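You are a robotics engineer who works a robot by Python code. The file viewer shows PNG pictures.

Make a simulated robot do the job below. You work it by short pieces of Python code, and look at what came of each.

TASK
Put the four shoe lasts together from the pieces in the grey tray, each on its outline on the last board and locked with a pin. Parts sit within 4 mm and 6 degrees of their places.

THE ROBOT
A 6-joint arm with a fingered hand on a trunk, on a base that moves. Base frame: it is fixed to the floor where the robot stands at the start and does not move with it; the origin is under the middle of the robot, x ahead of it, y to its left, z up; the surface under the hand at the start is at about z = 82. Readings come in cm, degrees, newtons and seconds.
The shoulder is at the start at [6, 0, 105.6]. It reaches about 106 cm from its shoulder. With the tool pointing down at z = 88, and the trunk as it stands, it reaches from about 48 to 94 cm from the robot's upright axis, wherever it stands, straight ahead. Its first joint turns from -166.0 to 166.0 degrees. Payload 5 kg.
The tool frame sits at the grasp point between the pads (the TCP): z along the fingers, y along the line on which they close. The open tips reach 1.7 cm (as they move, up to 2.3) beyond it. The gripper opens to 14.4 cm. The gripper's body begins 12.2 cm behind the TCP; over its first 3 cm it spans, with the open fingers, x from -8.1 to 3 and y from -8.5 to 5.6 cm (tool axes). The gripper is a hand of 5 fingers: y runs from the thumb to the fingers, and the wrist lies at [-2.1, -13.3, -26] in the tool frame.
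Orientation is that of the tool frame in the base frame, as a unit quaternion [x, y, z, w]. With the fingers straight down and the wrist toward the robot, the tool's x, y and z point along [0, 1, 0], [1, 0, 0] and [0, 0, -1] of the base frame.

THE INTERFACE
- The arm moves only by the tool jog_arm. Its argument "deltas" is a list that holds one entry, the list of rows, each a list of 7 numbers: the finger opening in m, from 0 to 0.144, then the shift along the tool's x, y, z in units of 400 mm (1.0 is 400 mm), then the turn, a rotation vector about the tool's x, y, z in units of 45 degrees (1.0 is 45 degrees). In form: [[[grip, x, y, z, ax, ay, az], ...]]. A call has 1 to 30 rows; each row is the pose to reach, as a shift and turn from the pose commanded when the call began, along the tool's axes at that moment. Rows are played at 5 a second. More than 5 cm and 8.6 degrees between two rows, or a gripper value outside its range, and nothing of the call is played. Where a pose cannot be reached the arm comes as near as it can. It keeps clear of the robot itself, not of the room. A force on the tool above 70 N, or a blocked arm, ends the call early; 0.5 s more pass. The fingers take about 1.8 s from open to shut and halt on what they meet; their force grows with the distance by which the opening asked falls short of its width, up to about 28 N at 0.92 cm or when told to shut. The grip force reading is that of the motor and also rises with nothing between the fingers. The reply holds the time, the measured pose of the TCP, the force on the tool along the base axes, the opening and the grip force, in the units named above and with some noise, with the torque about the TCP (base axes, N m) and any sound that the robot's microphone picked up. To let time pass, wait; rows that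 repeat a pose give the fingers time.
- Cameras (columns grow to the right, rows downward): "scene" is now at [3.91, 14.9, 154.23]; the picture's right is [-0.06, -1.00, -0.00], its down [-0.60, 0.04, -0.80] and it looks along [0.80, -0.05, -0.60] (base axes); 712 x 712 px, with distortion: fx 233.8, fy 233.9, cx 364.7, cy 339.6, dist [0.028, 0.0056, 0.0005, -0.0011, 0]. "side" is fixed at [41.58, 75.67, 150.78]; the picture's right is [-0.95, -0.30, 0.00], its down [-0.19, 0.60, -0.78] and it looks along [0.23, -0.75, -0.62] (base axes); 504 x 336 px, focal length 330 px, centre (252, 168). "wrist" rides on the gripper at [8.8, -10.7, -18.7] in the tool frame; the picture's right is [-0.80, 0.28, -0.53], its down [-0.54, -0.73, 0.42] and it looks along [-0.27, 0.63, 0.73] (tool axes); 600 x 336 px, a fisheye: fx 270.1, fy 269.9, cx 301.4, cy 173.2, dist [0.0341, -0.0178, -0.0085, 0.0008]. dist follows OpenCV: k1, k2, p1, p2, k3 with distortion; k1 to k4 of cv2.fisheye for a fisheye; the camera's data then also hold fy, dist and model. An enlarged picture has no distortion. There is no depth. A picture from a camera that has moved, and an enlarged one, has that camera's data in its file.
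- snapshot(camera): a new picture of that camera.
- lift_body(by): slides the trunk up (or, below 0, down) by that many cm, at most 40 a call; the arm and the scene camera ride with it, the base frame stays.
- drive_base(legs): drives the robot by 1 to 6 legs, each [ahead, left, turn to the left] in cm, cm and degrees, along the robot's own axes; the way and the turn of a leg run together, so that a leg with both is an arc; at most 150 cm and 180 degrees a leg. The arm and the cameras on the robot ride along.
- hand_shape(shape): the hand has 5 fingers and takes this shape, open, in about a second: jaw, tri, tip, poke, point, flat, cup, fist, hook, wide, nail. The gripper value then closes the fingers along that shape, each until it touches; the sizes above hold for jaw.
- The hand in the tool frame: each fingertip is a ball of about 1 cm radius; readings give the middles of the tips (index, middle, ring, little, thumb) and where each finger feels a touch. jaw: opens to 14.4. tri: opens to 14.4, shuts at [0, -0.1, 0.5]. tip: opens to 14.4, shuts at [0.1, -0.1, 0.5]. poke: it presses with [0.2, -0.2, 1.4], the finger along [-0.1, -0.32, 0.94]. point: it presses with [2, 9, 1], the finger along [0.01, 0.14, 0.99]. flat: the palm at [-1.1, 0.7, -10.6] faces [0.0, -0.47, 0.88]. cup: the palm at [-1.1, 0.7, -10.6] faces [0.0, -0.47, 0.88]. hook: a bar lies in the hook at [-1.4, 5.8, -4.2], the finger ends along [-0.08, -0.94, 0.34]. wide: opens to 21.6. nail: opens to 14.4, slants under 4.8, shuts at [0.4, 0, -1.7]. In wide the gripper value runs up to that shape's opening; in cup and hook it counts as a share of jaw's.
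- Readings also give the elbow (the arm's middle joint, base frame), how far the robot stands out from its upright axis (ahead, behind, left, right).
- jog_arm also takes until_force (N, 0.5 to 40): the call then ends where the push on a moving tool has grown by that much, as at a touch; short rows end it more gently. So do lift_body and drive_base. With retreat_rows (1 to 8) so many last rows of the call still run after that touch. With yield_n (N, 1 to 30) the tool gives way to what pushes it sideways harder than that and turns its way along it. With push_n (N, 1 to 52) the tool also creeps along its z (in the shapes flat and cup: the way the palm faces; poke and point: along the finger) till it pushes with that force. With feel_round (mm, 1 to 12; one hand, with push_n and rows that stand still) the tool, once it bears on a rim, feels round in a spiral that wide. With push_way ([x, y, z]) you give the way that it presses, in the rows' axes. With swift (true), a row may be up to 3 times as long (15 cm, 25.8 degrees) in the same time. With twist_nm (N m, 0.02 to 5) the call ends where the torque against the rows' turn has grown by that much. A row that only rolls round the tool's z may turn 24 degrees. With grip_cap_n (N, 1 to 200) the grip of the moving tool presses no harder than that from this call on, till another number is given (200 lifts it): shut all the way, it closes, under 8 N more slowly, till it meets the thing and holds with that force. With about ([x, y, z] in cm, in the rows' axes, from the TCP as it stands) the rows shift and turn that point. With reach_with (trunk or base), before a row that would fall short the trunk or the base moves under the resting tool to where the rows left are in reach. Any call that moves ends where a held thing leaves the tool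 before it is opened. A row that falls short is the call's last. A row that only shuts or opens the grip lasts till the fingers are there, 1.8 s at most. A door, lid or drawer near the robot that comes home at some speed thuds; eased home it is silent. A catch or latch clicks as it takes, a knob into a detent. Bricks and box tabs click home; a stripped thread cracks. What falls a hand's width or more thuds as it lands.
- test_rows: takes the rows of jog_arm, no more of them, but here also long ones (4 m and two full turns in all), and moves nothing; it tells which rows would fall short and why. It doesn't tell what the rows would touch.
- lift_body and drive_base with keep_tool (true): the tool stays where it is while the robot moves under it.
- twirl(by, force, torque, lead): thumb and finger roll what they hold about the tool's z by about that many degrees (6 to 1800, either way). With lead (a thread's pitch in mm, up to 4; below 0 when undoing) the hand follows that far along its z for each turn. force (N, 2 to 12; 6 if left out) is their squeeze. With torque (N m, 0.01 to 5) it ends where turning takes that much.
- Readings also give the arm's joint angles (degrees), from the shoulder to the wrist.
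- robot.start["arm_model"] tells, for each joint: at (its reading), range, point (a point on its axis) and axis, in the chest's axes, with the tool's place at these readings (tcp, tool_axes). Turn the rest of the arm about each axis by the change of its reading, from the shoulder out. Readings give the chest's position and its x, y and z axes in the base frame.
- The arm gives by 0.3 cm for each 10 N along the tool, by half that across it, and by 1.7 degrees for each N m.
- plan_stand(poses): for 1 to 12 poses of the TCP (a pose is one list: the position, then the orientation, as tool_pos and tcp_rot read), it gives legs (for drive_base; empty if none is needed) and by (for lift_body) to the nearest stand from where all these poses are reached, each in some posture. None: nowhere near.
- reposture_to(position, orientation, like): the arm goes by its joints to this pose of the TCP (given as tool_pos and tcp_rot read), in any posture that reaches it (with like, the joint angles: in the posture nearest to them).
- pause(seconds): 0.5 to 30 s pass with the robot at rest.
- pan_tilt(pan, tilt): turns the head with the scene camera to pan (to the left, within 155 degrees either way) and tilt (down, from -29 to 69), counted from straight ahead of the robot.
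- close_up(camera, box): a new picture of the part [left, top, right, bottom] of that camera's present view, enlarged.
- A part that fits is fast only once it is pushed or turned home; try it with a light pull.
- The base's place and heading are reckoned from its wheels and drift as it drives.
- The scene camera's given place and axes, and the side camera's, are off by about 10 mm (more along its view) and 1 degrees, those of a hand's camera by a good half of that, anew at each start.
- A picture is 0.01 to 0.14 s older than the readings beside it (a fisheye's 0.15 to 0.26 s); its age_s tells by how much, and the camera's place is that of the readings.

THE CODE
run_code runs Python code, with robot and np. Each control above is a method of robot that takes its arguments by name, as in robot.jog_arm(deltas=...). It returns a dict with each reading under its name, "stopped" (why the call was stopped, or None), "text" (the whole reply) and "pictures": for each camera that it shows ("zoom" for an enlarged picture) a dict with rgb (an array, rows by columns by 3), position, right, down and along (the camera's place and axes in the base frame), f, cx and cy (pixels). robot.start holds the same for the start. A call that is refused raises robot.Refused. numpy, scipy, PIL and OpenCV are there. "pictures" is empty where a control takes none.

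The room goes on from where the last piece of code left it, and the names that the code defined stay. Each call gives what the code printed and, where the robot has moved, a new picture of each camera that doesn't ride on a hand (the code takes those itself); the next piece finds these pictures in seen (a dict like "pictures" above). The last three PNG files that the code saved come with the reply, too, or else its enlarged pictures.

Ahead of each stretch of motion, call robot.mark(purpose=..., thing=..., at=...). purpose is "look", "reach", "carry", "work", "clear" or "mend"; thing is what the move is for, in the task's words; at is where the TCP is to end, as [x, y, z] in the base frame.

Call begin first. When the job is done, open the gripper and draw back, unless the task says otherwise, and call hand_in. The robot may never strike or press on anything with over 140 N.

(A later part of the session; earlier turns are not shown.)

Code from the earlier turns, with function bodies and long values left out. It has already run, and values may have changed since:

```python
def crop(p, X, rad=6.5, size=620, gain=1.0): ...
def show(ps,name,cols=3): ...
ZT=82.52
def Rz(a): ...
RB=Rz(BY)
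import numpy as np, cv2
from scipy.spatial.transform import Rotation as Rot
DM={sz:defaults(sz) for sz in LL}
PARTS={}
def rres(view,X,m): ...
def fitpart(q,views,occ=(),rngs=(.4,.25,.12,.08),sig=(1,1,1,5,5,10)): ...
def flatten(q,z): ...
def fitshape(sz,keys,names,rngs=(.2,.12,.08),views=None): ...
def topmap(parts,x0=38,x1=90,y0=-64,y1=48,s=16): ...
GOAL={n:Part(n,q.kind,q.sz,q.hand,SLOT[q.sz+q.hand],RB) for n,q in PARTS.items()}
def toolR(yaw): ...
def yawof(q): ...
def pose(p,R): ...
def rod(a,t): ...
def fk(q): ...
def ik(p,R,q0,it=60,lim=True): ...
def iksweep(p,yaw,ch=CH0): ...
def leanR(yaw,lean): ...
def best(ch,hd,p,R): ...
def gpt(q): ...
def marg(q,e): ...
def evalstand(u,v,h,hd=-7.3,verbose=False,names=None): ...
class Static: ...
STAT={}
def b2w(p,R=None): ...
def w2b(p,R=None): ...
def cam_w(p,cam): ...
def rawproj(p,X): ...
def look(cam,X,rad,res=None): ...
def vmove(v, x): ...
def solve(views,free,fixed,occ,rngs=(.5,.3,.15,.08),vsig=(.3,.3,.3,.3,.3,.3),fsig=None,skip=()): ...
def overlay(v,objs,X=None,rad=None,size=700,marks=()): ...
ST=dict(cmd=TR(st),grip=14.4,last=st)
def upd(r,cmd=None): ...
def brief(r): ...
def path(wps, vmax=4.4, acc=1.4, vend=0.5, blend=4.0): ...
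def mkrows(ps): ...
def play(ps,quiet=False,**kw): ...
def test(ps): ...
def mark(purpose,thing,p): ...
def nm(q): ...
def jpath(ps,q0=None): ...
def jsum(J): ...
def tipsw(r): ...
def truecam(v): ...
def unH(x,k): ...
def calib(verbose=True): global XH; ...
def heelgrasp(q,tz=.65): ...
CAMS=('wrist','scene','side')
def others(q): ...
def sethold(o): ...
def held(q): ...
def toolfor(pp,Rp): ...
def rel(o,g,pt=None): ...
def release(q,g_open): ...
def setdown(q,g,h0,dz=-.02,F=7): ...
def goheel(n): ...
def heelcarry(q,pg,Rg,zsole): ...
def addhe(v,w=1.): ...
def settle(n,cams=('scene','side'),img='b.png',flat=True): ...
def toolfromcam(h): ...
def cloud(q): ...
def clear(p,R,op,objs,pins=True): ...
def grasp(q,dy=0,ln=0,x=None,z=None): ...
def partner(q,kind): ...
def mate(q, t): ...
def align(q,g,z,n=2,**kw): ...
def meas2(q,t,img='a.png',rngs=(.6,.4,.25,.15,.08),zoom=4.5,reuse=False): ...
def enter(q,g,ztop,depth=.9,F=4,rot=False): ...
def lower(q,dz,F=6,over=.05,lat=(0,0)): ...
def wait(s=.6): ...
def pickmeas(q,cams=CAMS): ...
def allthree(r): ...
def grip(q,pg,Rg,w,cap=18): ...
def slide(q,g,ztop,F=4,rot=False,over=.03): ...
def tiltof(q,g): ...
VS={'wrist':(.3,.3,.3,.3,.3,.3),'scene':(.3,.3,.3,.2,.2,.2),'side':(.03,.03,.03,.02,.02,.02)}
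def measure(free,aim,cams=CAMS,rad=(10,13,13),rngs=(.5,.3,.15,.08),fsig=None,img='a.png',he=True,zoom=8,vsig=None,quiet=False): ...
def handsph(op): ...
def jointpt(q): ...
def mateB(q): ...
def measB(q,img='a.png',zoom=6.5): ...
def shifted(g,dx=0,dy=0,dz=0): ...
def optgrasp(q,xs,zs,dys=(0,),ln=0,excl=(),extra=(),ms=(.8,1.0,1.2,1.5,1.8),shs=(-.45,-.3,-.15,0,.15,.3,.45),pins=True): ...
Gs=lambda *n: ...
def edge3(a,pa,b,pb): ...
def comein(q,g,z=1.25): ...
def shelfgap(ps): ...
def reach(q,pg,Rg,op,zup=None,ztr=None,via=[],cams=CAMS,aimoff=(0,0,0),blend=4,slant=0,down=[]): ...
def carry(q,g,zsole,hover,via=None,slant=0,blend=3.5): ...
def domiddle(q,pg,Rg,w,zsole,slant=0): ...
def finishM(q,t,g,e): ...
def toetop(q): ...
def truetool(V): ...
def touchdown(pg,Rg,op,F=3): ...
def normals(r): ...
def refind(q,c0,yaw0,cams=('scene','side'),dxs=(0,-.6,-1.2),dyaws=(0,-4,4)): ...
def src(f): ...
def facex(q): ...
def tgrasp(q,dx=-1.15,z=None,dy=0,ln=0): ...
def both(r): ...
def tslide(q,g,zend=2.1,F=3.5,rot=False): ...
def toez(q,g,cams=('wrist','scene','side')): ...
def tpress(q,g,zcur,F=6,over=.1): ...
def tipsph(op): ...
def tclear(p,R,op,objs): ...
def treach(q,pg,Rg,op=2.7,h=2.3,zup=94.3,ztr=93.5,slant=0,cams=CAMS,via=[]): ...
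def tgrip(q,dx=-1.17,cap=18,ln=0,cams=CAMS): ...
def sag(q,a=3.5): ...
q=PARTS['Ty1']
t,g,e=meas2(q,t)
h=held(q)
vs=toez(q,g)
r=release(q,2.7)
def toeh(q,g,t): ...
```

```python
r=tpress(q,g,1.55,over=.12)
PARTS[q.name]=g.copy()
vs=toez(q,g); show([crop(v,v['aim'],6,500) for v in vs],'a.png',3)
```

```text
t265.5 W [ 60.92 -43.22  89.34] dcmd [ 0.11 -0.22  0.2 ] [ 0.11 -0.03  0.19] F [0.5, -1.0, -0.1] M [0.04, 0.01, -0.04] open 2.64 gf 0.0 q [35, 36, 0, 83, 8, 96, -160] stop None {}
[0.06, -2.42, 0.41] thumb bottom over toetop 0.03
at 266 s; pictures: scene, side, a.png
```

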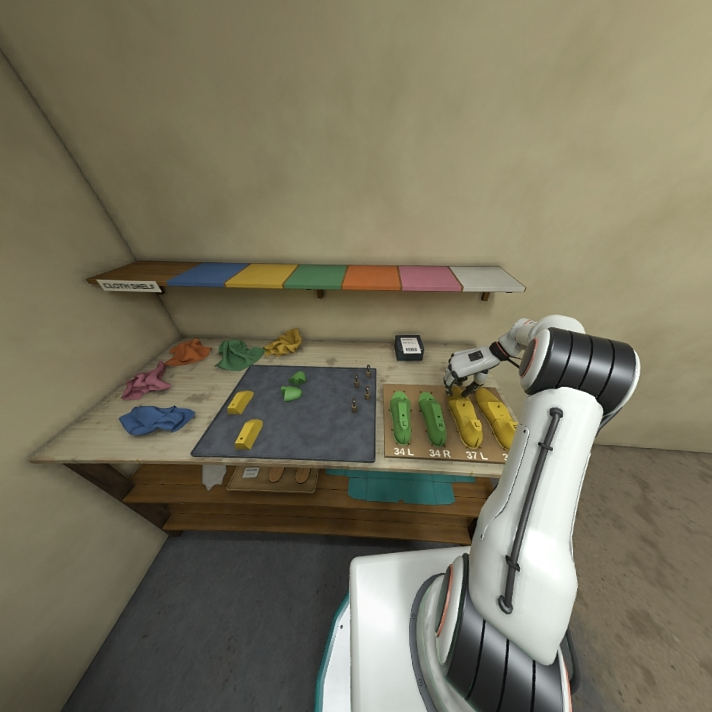

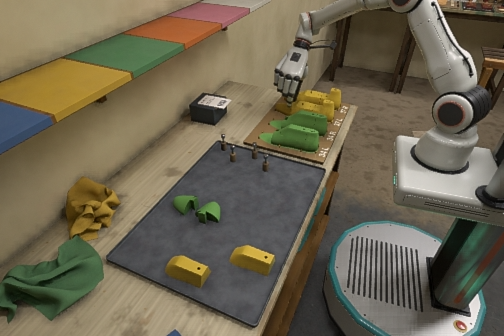

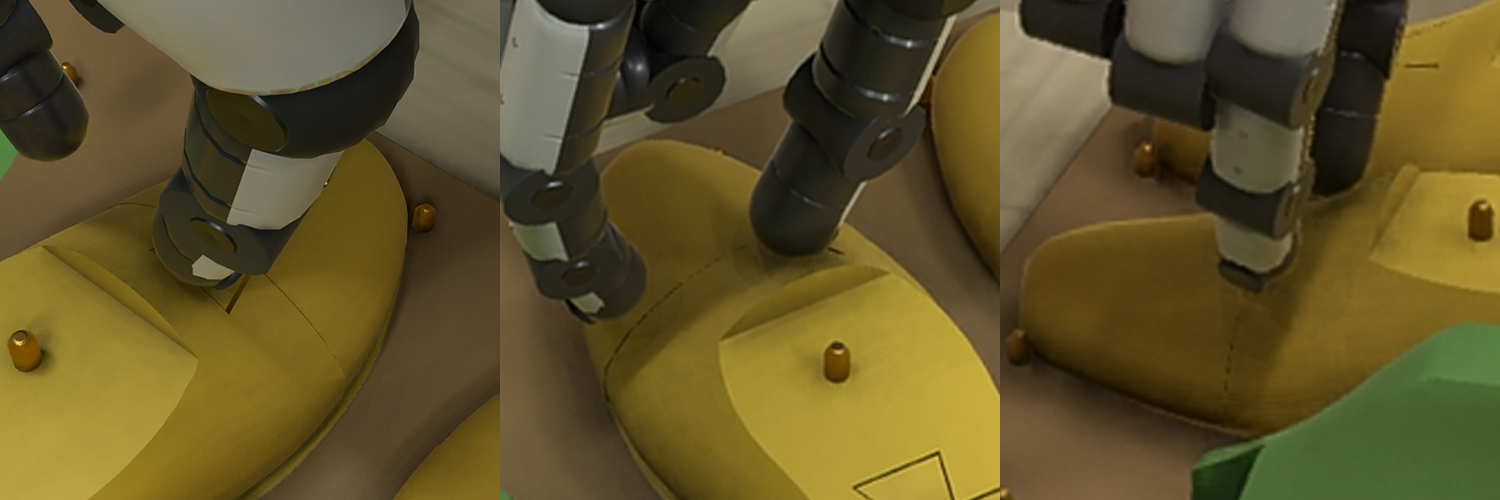

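```python
qs=[PARTS['Tg1'],PARTS['Tg2']]
for o in qs: flatten(o,ZT)
V,O=measure(qs,np.array([75,17.3,84.]),cams=('scene','side'),rngs=(.4,.25,.15,.08),fsig=[(.5,.5,.02,.1,.1,5)]*2,zoom=9)
for a,b in zip(O,qs): print(rel(a,b))
for ln in (0,4,8):
    pg,Rg=tgrasp(O[0],ln=ln); ps=path([(np.r_[b2w(ST['cmd'][0])[:2],94.3],b2w(*ST['cmd'])[1],2.7),(np.r_[pg[:2],92.5]-RB[:,0]*3,Rg,2.7),(pg+[0,0,3],Rg,2.7),(pg,Rg,2.7)])
    print(ln,pg.round(2),jsum(jpath(ps)),shelfgap(ps),[tclear(pg+[0,0,z],Rg,2.7,O) for z in (0,1,2)])
```

```text
scene:Tg1 n92 med0.011 in93% | scene:Tg2 n54 med0.011 in91% | side:Tg1 n84 med0.011 in87% | side:Tg2 n90 med0.012 in87% | scene:fixed n1 med9.000 d=[ 0.17  0.27  0.14 -0.   -0.08 -0.02] | side:fixed n1 med9.000 d=[-0. -0. -0.  0. -0.  0.]
Tg1 T34L c=[79.02 16.68 83.97] ypr=[-7.47  0.01 -0.01] sd [0.04 0.05 0.02 0.1  0.09 0.35]
Tg2 T34R c=[71.13 17.96 83.98] ypr=[-9.336e+01 -1.000e-02  0.000e+00] sd [0.04 0.04 0.02 0.1  0.1  0.27]
d=[ 0.004 -0.004 -0.004] rot=[-0.01  0.01 -0.05]
d=[0.009 0.013 0.004] rot=[ 0.   -0.01  0.16]
0 [76.11 16.53 85.79] end [-20.  59.  49.  19.  69. -98.] min [ -21.   27.   49.    6.   69. -160.] max [ 35.  59.  92.  23.  99. -96.] maxstep 9 err 0.01 sv 6.1 4.1 [{'Tg1': 0.27, 'Tg2': 1.16}, {'Tg1': 0.52}, {'Tg1': 0.81}]
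4 [76.08 16.54 85.8 ] end [-21.  55.  56.  22.  62. -99.] min [ -22.   26.   56.    6.   62. -160.] max [ 35.  55.  93.  25.  99. -97.] maxstep 8 err 0.00 sv 7.0 5.8 [{'Tg1': 0.27, 'Tg2': 1.23}, {'Tg1': 0.45}, {'Tg1': 0.82}]
8 [76.05 16.54 85.8 ] end [ -22.   51.   62.   25.   55. -101.] min [ -22.   25.   62.    6.   55. -160.] max [ 35.  51.  95.  27.  99. -99.] maxstep 7 err 0.00 sv 7.5 7.4 [{'Tg1': 0.26, 'Tg2': 1.3}, {'Tg1': 0.38}, {'Tg1': 0.82}]
at 266 s; pictures: a.png
```

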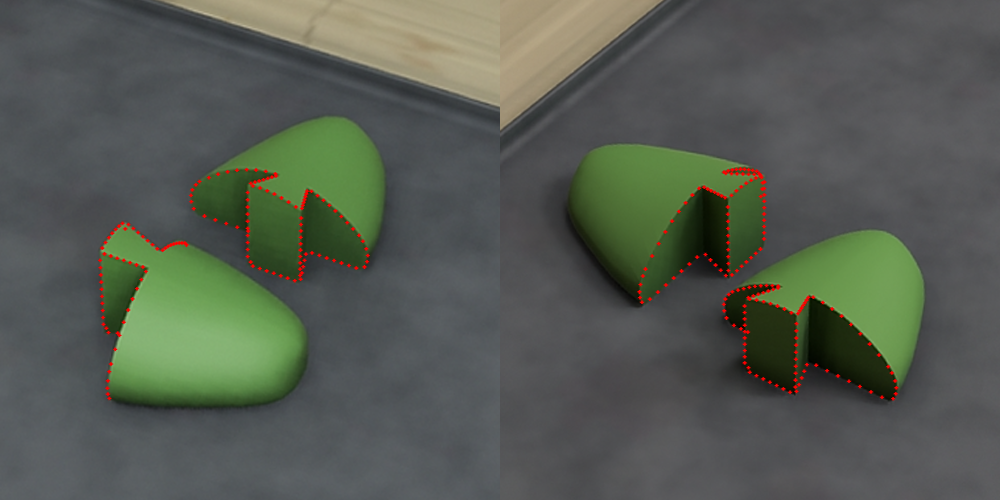

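```python
for o in O: flatten(o,ZT); PARTS[o.name]=o
q=PARTS['Tg1']; pg,Rg=tgrasp(q,ln=4)
V=treach(q,pg,Rg,ztr=92.8,slant=3)
```

```text
20 end [-21.  53.  55.  20.  64. -98.] min [ -22.   26.   55.    6.   64. -160.] max [ 35.  53.  93.  25.  99. -97.] maxstep 8 err 0.00 sv 6.9 shelf 5.2 {'Tg1': 0.99}
t270.5 W [76.03 16.39 88.07] dcmd [-0.04 -0.15 -0.04] [ 0.13  0.01 -0.03] F [-0.2, 0.8, 0.0] M [0.03, 0.01, 0.0] open 2.64 gf 0.1 q [-21, 52, 0, 56, 21, 64, -98] stop None {}
[[0.0, 2.39, 0.56], [-1.27, -0.44, -6.66], [-3.5, -1.01, -7.83], [-5.22, -1.16, -8.82], [0.06, -2.42, 0.41]]
wrist:Tg1 n75 med0.005 in100% | scene:Tg1 n87 med0.010 in95% | side:Tg1 n69 med0.015 in80% | wrist:fixed n45 med0.013 d=[-0.11  0.06 -0.07 -0.01 -0.05  0.03] | scene:fixed n57 med0.011 d=[ 0.1   0.23  0.19 -0.   -0.15 -0.07] | side:fixed n90 med0.012 d=[-0.01 -0.   -0.01  0.   -0.   -0.  ]
Tg1 T34L c=[79.02 16.67 83.97] ypr=[-7.37  0.02  0.  ] sd [0.01 0.02 0.01 0.09 0.09 0.22]
d=[-0.007 -0.005 -0.006] rot=[0.   0.02 0.09]
[array([-1.06,  2.24,  4.99]), array([-1.14, -2.57,  5.13])]
at 271 s; pictures: scene, side, a.png
```

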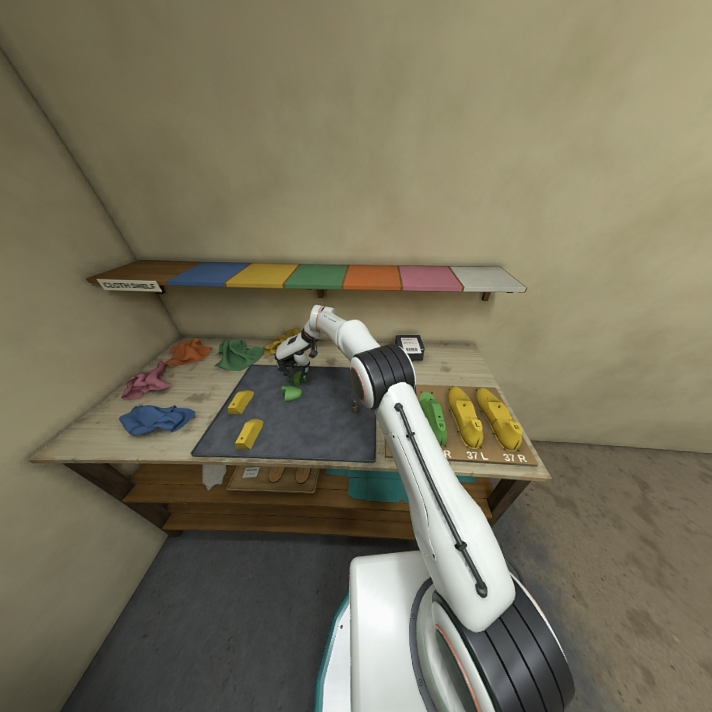

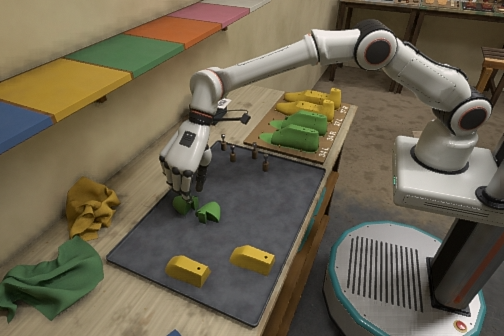

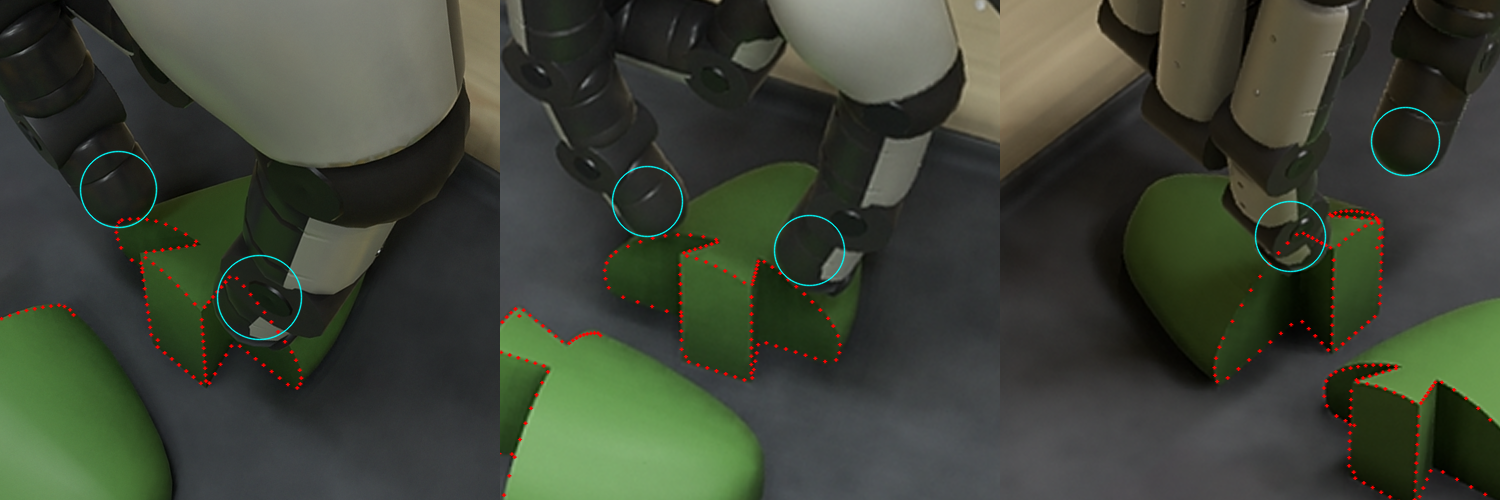

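```python
def tgrip(q,dx=-1.17,cap=18,dz=-1.08,cams=CAMS):
    r=ST['last']; pc,Rc=b2w(*ST['cmd']); tw=tipsw(r); mid=(tw[0]+tw[4])/2; d=DM[q.sz]
    X=q.w(np.array([facex(q)+dx,d['fo'],toetop(q)+dz])*q.mir); D=X-mid; op=ST['grip']
    ps=[(pc+np.r_[D[:2]*a,D[2]*b],Rc,op) for a,b in ((.6,.12),(1,.35),(1,.62),(1,.85),(1,1))]
    mark('reach',nm(q),pc+D); r=play(ps,until_force=3,quiet=True)
    if r['stopped']: brief(r); return None
    r=play([(pc+D,Rc,0)],grip_cap_n=cap)
    if not both(r) or r['grasp_force']<cap*.85: r=wait(.5); brief(r)
    V,O=measure([q],q.w(q.cen()),cams=cams,img=None,rngs=(.4,.25,.15,.08)); print(rel(O[0],q)); sethold(O[0])
    tw=tipsw(r); print([(O[0].R.T@(tw[i]-O[0].p)-[facex(q),d['fo']*q.mir[1],0]).round(2) for i in (0,4)])
    show([overlay(v,[O[0]],rad=6,size=500,marks=[(tw[i],.95) for i in (0,4)]) for v in V],'a.png',len(V)); return O[0]
q=PARTS['Tg1']; o=tgrip(q)
```

```text
t273.2 W [76.25 16.65 85.96] dcmd [ 0.23 -0.05 -0.02] [ 0.01  0.01 -0.04] F [-0.3, -0.1, 0.3] M [0.04, -0.02, 0.06] open 1.41 gf 17.6 q [-21, 54, 0, 57, 22, 62, -99] stop None {'touch': [[0.32, 0.79, 0.51], None, None, None, [0.39, -1.09, 0.37]]}
wrist:Tg1 n55 med0.008 in87% | scene:Tg1 n63 med0.010 in84% | side:Tg1 n67 med0.013 in81% | wrist:fixed n35 med0.018 d=[ 0.02 -0.17 -0.07  0.03  0.08 -0.03] | scene:fixed n57 med0.012 d=[ 0.06  0.21  0.21  0.03 -0.01 -0.08] | side:fixed n90 med0.012 d=[-0.   -0.   -0.01  0.    0.    0.  ]
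Tg1 T34L c=[78.92 16.57 83.94] ypr=[-5.11  0.73 -0.21] sd [0.02 0.03 0.03 0.46 0.32 0.33]
d=[-0.084 -0.109 -0.037] rot=[-0.23  0.72  2.26]
[array([-0.85,  1.87,  2.85]), array([-0.92, -1.54,  3.02])]
at 273 s; pictures: scene, side, a.png
```

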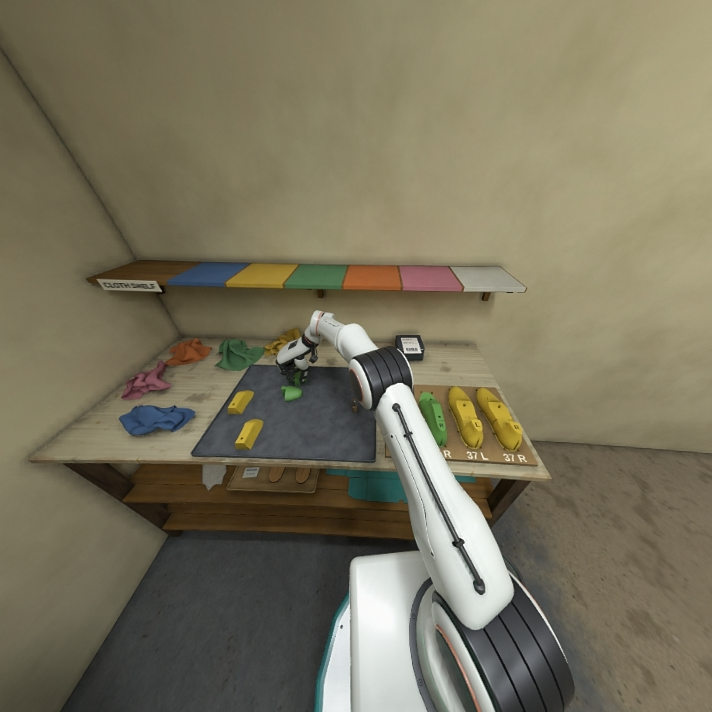

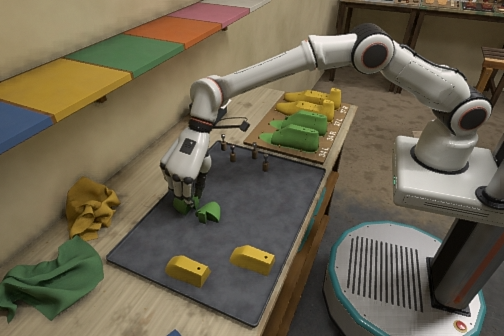

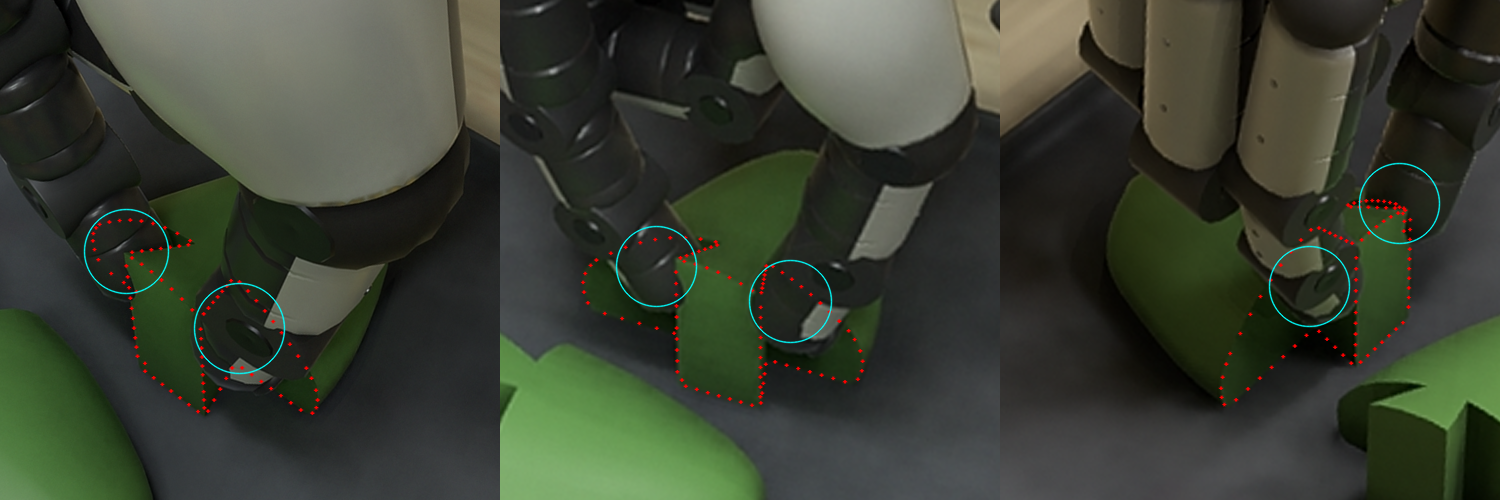

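```python
def sag(q,a=3.,yw=0):
    h=held(q); r=ST['last']; tw=tipsw(r); c=(tw[0]+tw[4])/2; dR=Rz(yw)@Rot.from_rotvec(h.R[:,1]*np.radians(a)).as_matrix(); h.p=c+dR@(h.p-c); h.R=dR@h.R; sethold(h)
q=PARTS['Tg1']; sag(q,2.6,-1.4); q=PARTS['Tg1']; t=partner(q,'M'); g=mate(q,t); print(rel(g,GOAL[q.name]))
r=carry(q,g,91.0,toetop(q)+1.0,slant=2.5,blend=3.); r=wait(.6); brief(r)
t,g,e=meas2(q,t)
```

```text
d=[-0.042 -0.021  0.   ] rot=[0.   0.   0.96]
15 end [  17.   20.  103.   22.   76. -145.] min [ -22.   19.   57.   19.   63. -145.] max [ 17.  53. 103.  26.  77. -97.] maxstep 9 err 0.01 sv 7.1 shelf 5.8 clear [1.0, 1.7, 3.9, 5.0, 5.0, 5.0, 5.0, 2.2, 1.6, 1.6, 2.4, 3.0, 2.2, 1.4, 1.0]
t277.1 W [ 62.03 -23.56  91.99] dcmd [ 0.17 -0.09  0.06] [-0.04  0.14 -0.02] F [1.0, -0.7, 0.4] M [0.01, 0.03, -0.03] open 1.31 gf 18.1 q [16, 20, 0, 102, 22, 76, -145] stop None {'touch': [[0.38, 0.77, 0.43], None, None, None, [0.36, -1.15, 0.47]]}
t277.7 W [ 62.   -23.41  92.04] dcmd [0.14 0.05 0.1 ] [-0.04  0.14 -0.02] F [-0.8, 0.8, -1.4] M [-0.02, 0.02, 0.01] open 1.31 gf 18.5 q [16, 20, 0, 103, 22, 76, -145] stop None {'touch': [[0.41, 0.73, 0.52], None, None, None, [0.42, -1.08, 0.42]]}
wrist:Tg1 n56 med0.010 in88% | wrist:Mg2 n60 med0.013 in87% | scene:Tg1 n59 med0.010 in90% | scene:Mg2 n65 med0.017 in71% | side:Tg1 n49 med0.010 in94% | side:Mg2 n49 med0.021 in69% | wrist:fixed n123 med0.008 d=[-0.03 -0.01  0.05  0.13 -0.05  0.01] | scene:fixed n238 med0.009 d=[-0.08  0.17  0.27  0.02 -0.01 -0.05] | side:fixed n234 med0.011 d=[ 0.01 -0.   -0.01  0.01 -0.   -0.  ]
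Tg1 T34L c=[ 64.64 -23.41  89.97] ypr=[-6.35  1.02 -0.91] sd [0.01 0.02 0.02 0.39 0.24 0.31]
Mg2 M34L c=[ 58.29 -22.41  85.45] ypr=[-6.45 -0.01  0.02] sd [0.01 0.01 0.01 0.1  0.09 0.15]
JOINT d=[-0.25   0.142  5.119] rot=[-0.91  1.01  0.48]  partner d=[-0.005 -0.003 -0.001] rot=[ 0.02 -0.01  0.81]
at 278 s; pictures: scene, side, a.png
```

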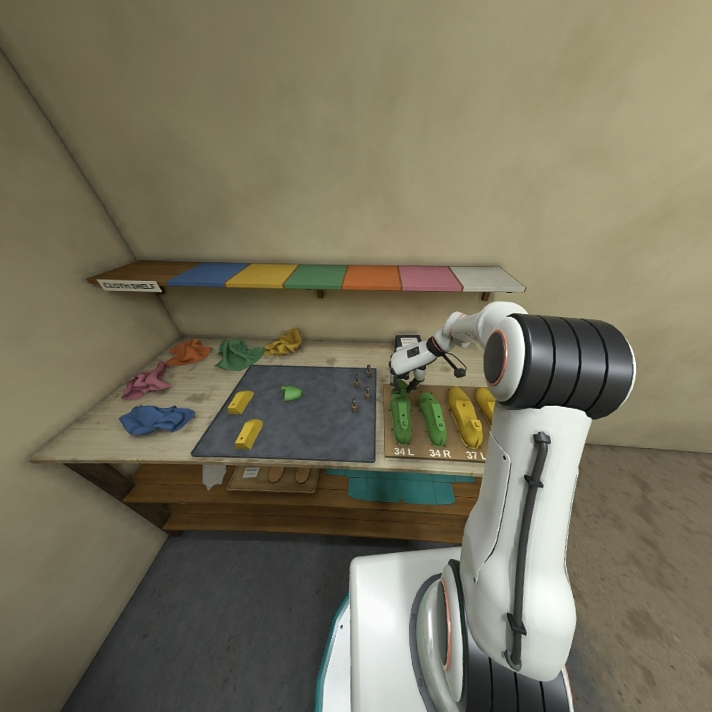

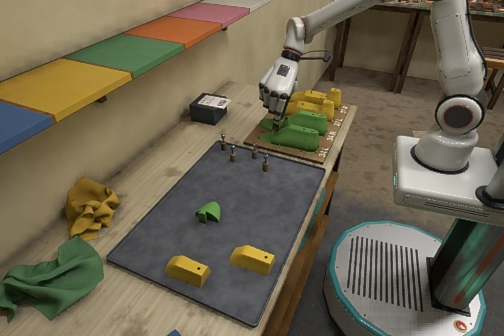

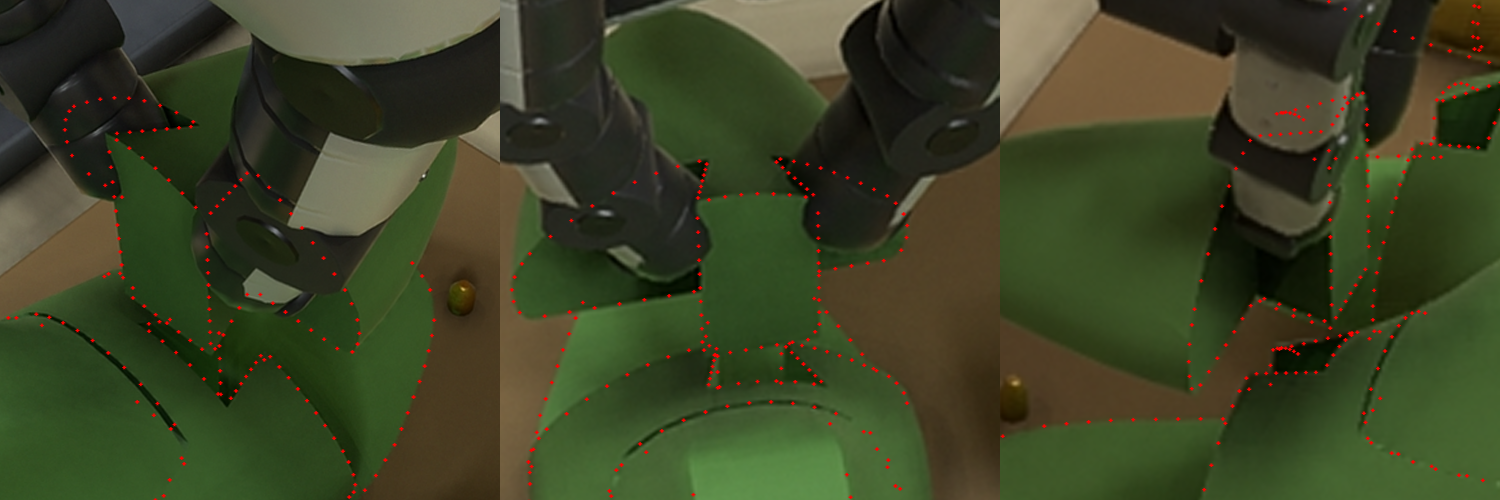

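```python
r=align(q,g,toetop(q)+.35,n=2,until_force=4); r=wait(.5); brief(r)
t,g,e=meas2(q,t)
```

```text
t278.6 W [ 62.26 -23.82  91.15] dcmd [ 0.23 -0.14 -0.04] [-0.17  0.29  0.04] F [0.6, -0.3, -0.5] M [0.0, 0.03, 0.01] open 1.31 gf 17.9 q [17, 21, 0, 103, 24, 74, -147] stop None {'touch': [[0.34, 0.78, 0.56], None, None, None, [0.38, -1.12, 0.39]]}
t279.1 W [ 62.25 -23.83  91.18] dcmd [ 0.22 -0.15 -0.01] [-0.17  0.29  0.04] F [0.5, -0.9, -1.3] M [-0.04, 0.0, -0.01] open 1.31 gf 17.8 q [17, 21, 0, 103, 24, 74, -147] stop None {'touch': [[0.4, 0.84, 0.48], None, None, None, [0.38, -1.14, 0.44]]}
wrist:Tg1 n56 med0.008 in89% | wrist:Mg2 n59 med0.010 in83% | scene:Tg1 n61 med0.012 in82% | scene:Mg2 n52 med0.017 in75% | side:Tg1 n50 med0.010 in90% | side:Mg2 n46 med0.020 in72% | wrist:fixed n123 med0.007 d=[-0.12  0.01  0.06  0.08 -0.02 -0.06] | scene:fixed n234 med0.010 d=[-0.09  0.17  0.27  0.04 -0.05 -0.07] | side:fixed n213 med0.012 d=[ 0.01 -0.   -0.01  0.01  0.   -0.  ]
Tg1 T34L c=[ 64.97 -23.78  89.23] ypr=[-7.17 -0.12 -0.17] sd [0.01 0.02 0.02 0.38 0.24 0.31]
Mg2 M34L c=[ 58.29 -22.4   85.46] ypr=[-6.27 -0.02  0.03] sd [0.01 0.01 0.01 0.1  0.09 0.15]
JOINT d=[ 0.144 -0.147  4.319] rot=[-0.17 -0.12 -0.4 ]  partner d=[-0.006  0.016  0.006] rot=[ 0.03 -0.02  0.99]
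at 279 s; pictures: scene, side, a.png
```

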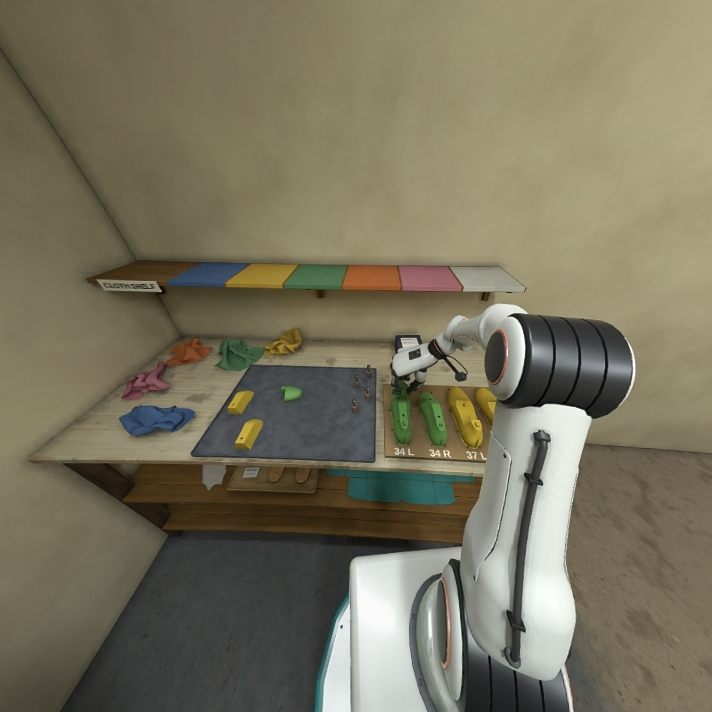

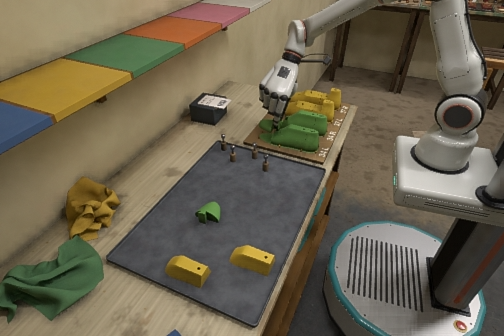

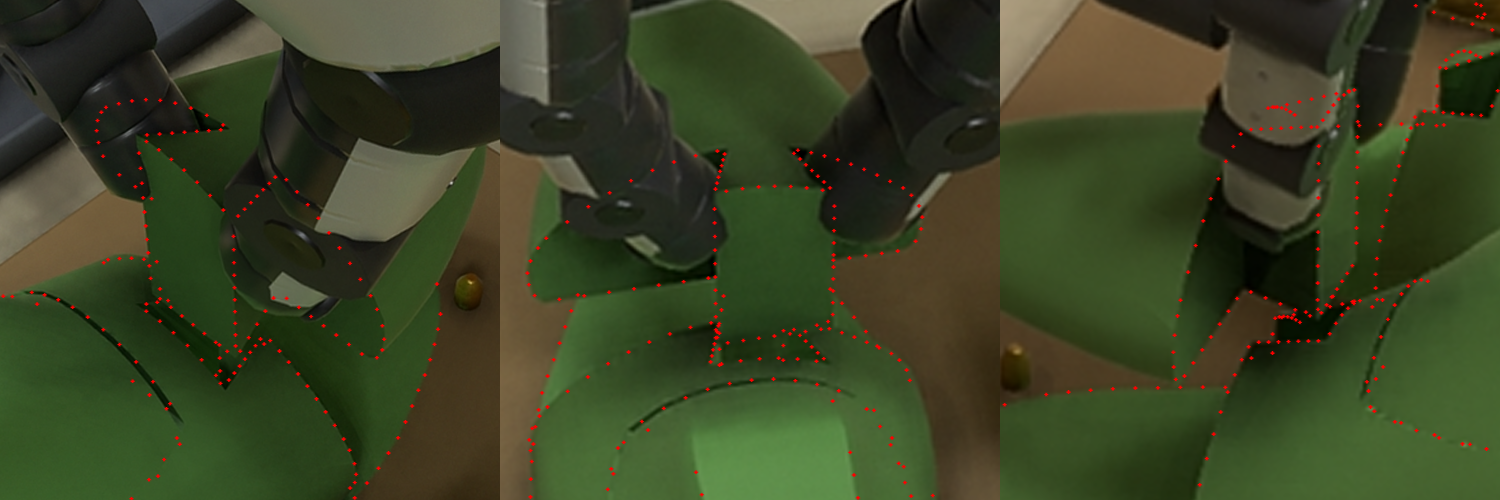

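```python
r=align(q,g,toetop(q)+.2,n=1,until_force=3); r=wait(.5); brief(r)
t,g,e=meas2(q,t)
```

```text
t279.8 W [ 62.22 -23.72  91.11] dcmd [ 0.31 -0.19  0.01] [0.06 0.04 0.14] F [0.1, 0.1, -0.9] M [0.01, 0.04, -0.02] open 1.31 gf 18.1 q [17, 21, 0, 103, 24, 75, -148] stop None {'touch': [[0.44, 0.78, 0.54], None, None, None, [0.39, -1.11, 0.45]]}
t280.3 W [ 62.22 -23.72  91.13] dcmd [ 0.31 -0.19  0.03] [ 0.17 -0.08  0.14] F [0.4, 0.5, -0.3] M [-0.02, 0.0, 0.02] open 1.31 gf 18.4 q [17, 21, 0, 103, 24, 75, -148] stop None {'touch': [[0.41, 0.71, 0.5], None, None, None, [0.46, -1.16, 0.35]]}
wrist:Tg1 n57 med0.007 in82% | wrist:Mg2 n55 med0.008 in80% | scene:Tg1 n62 med0.012 in82% | scene:Mg2 n45 med0.016 in76% | side:Tg1 n49 med0.012 in78% | side:Mg2 n40 med0.020 in68% | wrist:fixed n123 med0.007 d=[ 0.02 -0.05  0.11  0.01 -0.14 -0.05] | scene:fixed n239 med0.009 d=[-0.09  0.17  0.28  0.03 -0.02 -0.07] | side:fixed n196 med0.011 d=[ 0.   -0.   -0.01  0.01 -0.   -0.  ]
Tg1 T34L c=[ 64.87 -23.59  89.12] ypr=[-6.76 -0.07  0.17] sd [0.01 0.02 0.02 0.37 0.24 0.3 ]
Mg2 M34L c=[ 58.28 -22.41  85.46] ypr=[-6.49 -0.03  0.05] sd [0.01 0.01 0.01 0.1  0.09 0.16]
JOINT d=[0.03  0.042 4.21 ] rot=[ 0.17 -0.07  0.02]  partner d=[-0.013 -0.011  0.005] rot=[ 0.05 -0.02  0.78]
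at 280 s; pictures: scene, side, a.png
```

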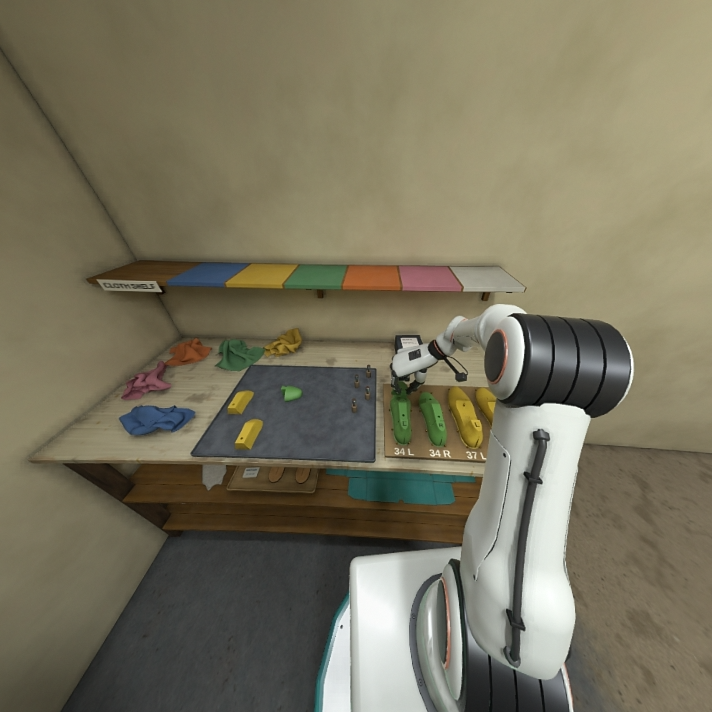

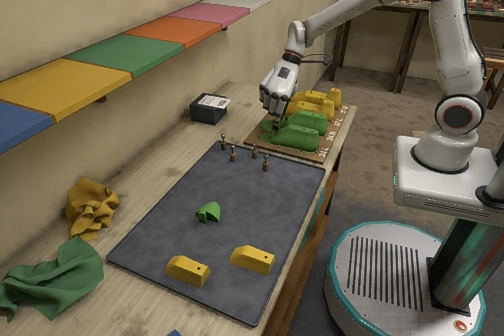

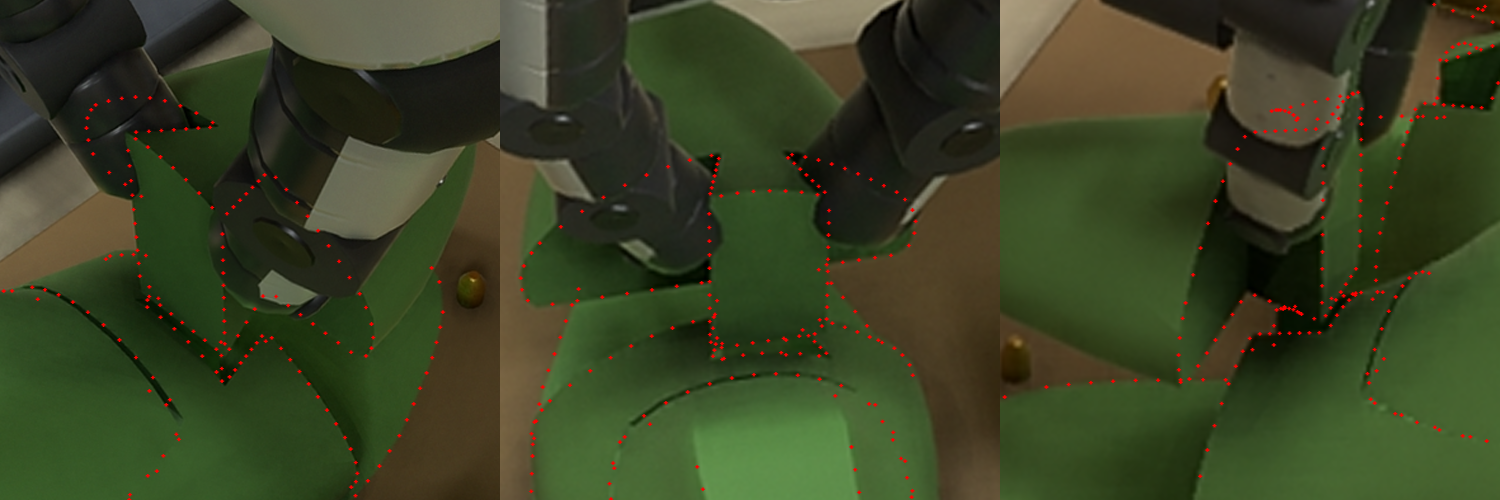

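```python
r=tslide(q,g,2.15); print(r['fingertips'])
h=held(q); vs=toez(q,g); show([overlay(v,[h,t],rad=5,size=500) for v in vs],'a.png',3)
```

```text
t283.0 W [ 62.18 -23.72  89.07] dcmd [ 0.31 -0.15  0.03] [0.18 0.03 0.14] F [-0.3, 0.3, -1.1] M [0.0, 0.02, -0.02] open 1.31 gf 18.0 q [17, 23, 0, 104, 26, 73, -149] stop None {'touch': [[0.43, 0.75, 0.46], None, None, None, [0.36, -1.09, 0.39]]}
[[0.2, 1.48, 0.6], [-1.17, -0.31, -8.29], [-3.66, -0.57, -9.32], [-5.18, -0.88, -10.01], [0.18, -1.89, 0.35]]
at 283 s; pictures: scene, side, a.png
```

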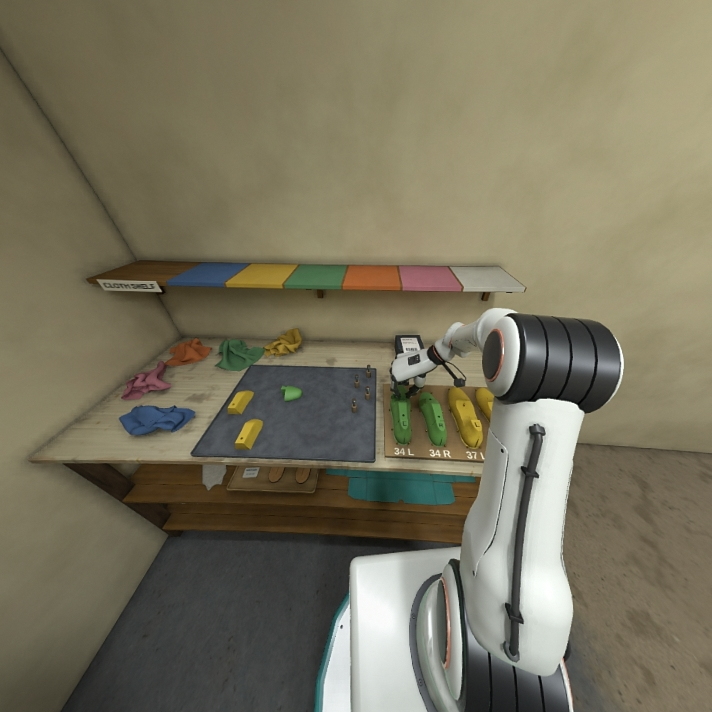

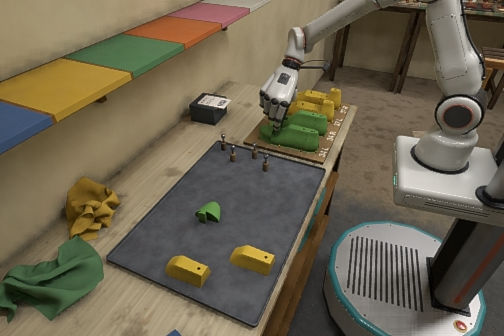

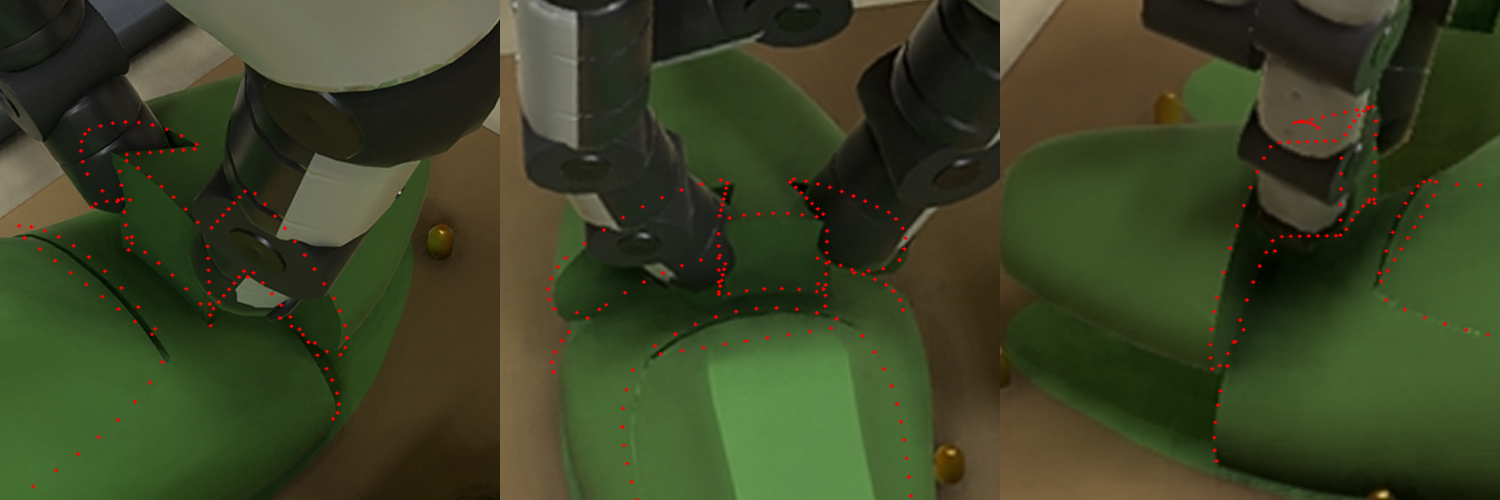

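```python
r=release(q,2.7); brief(r); print(r['fingertips']); toeh(q,g,t)
```

```text
t284.5 W [ 62.16 -23.68  89.11] dcmd [ 0.29 -0.11  0.07] [ 0.17 -0.08  0.14] F [0.0, -0.3, -0.5] M [0.01, -0.02, 0.02] open 2.96 gf 0.1 q [17, 23, 0, 104, 26, 73, -149] stop None {}
[[-0.03, 2.44, 0.48], [-1.22, -0.63, -7.34], [-3.42, -0.97, -8.02], [-5.2, -1.17, -8.86], [-0.03, -2.48, 0.29]]
0.3 d=[0.025 0.006 0.073] rot=[ 0.59 -1.16 -0.63] ['wrist:Tg1 n22 med0.012 in82%', 'scene:Tg1 n21 med0.008 in95%', 'side:Tg1 n13 med0.020 in77%']
0.8 d=[0.015 0.037 0.704] rot=[-1.16 -0.09  0.35] ['wrist:Tg1 n17 med0.019 in76%', 'scene:Tg1 n13 med0.020 in85%']
1.3 d=[0.033 0.01  1.397] rot=[-0.06  0.84 -0.24] ['wrist:Tg1 n13 med0.018 in62%', 'side:Tg1 n9 med0.009 in67%']
1.8 d=[0.069 0.076 1.517] rot=[0.02 1.84 0.44] ['wrist:Tg1 n19 med0.016 in68%', 'scene:Tg1 n5 med0.042 in20%', 'side:Tg1 n5 med0.025 in60%']
2.2 d=[ 0.088 -0.16   2.051] rot=[0.52 1.6  1.43] ['wrist:Tg1 n20 med0.012 in85%', 'scene:Tg1 n11 med0.010 in91%', 'side:Tg1 n11 med0.014 in73%']
at 285 s; pictures: scene, side, a.png
```

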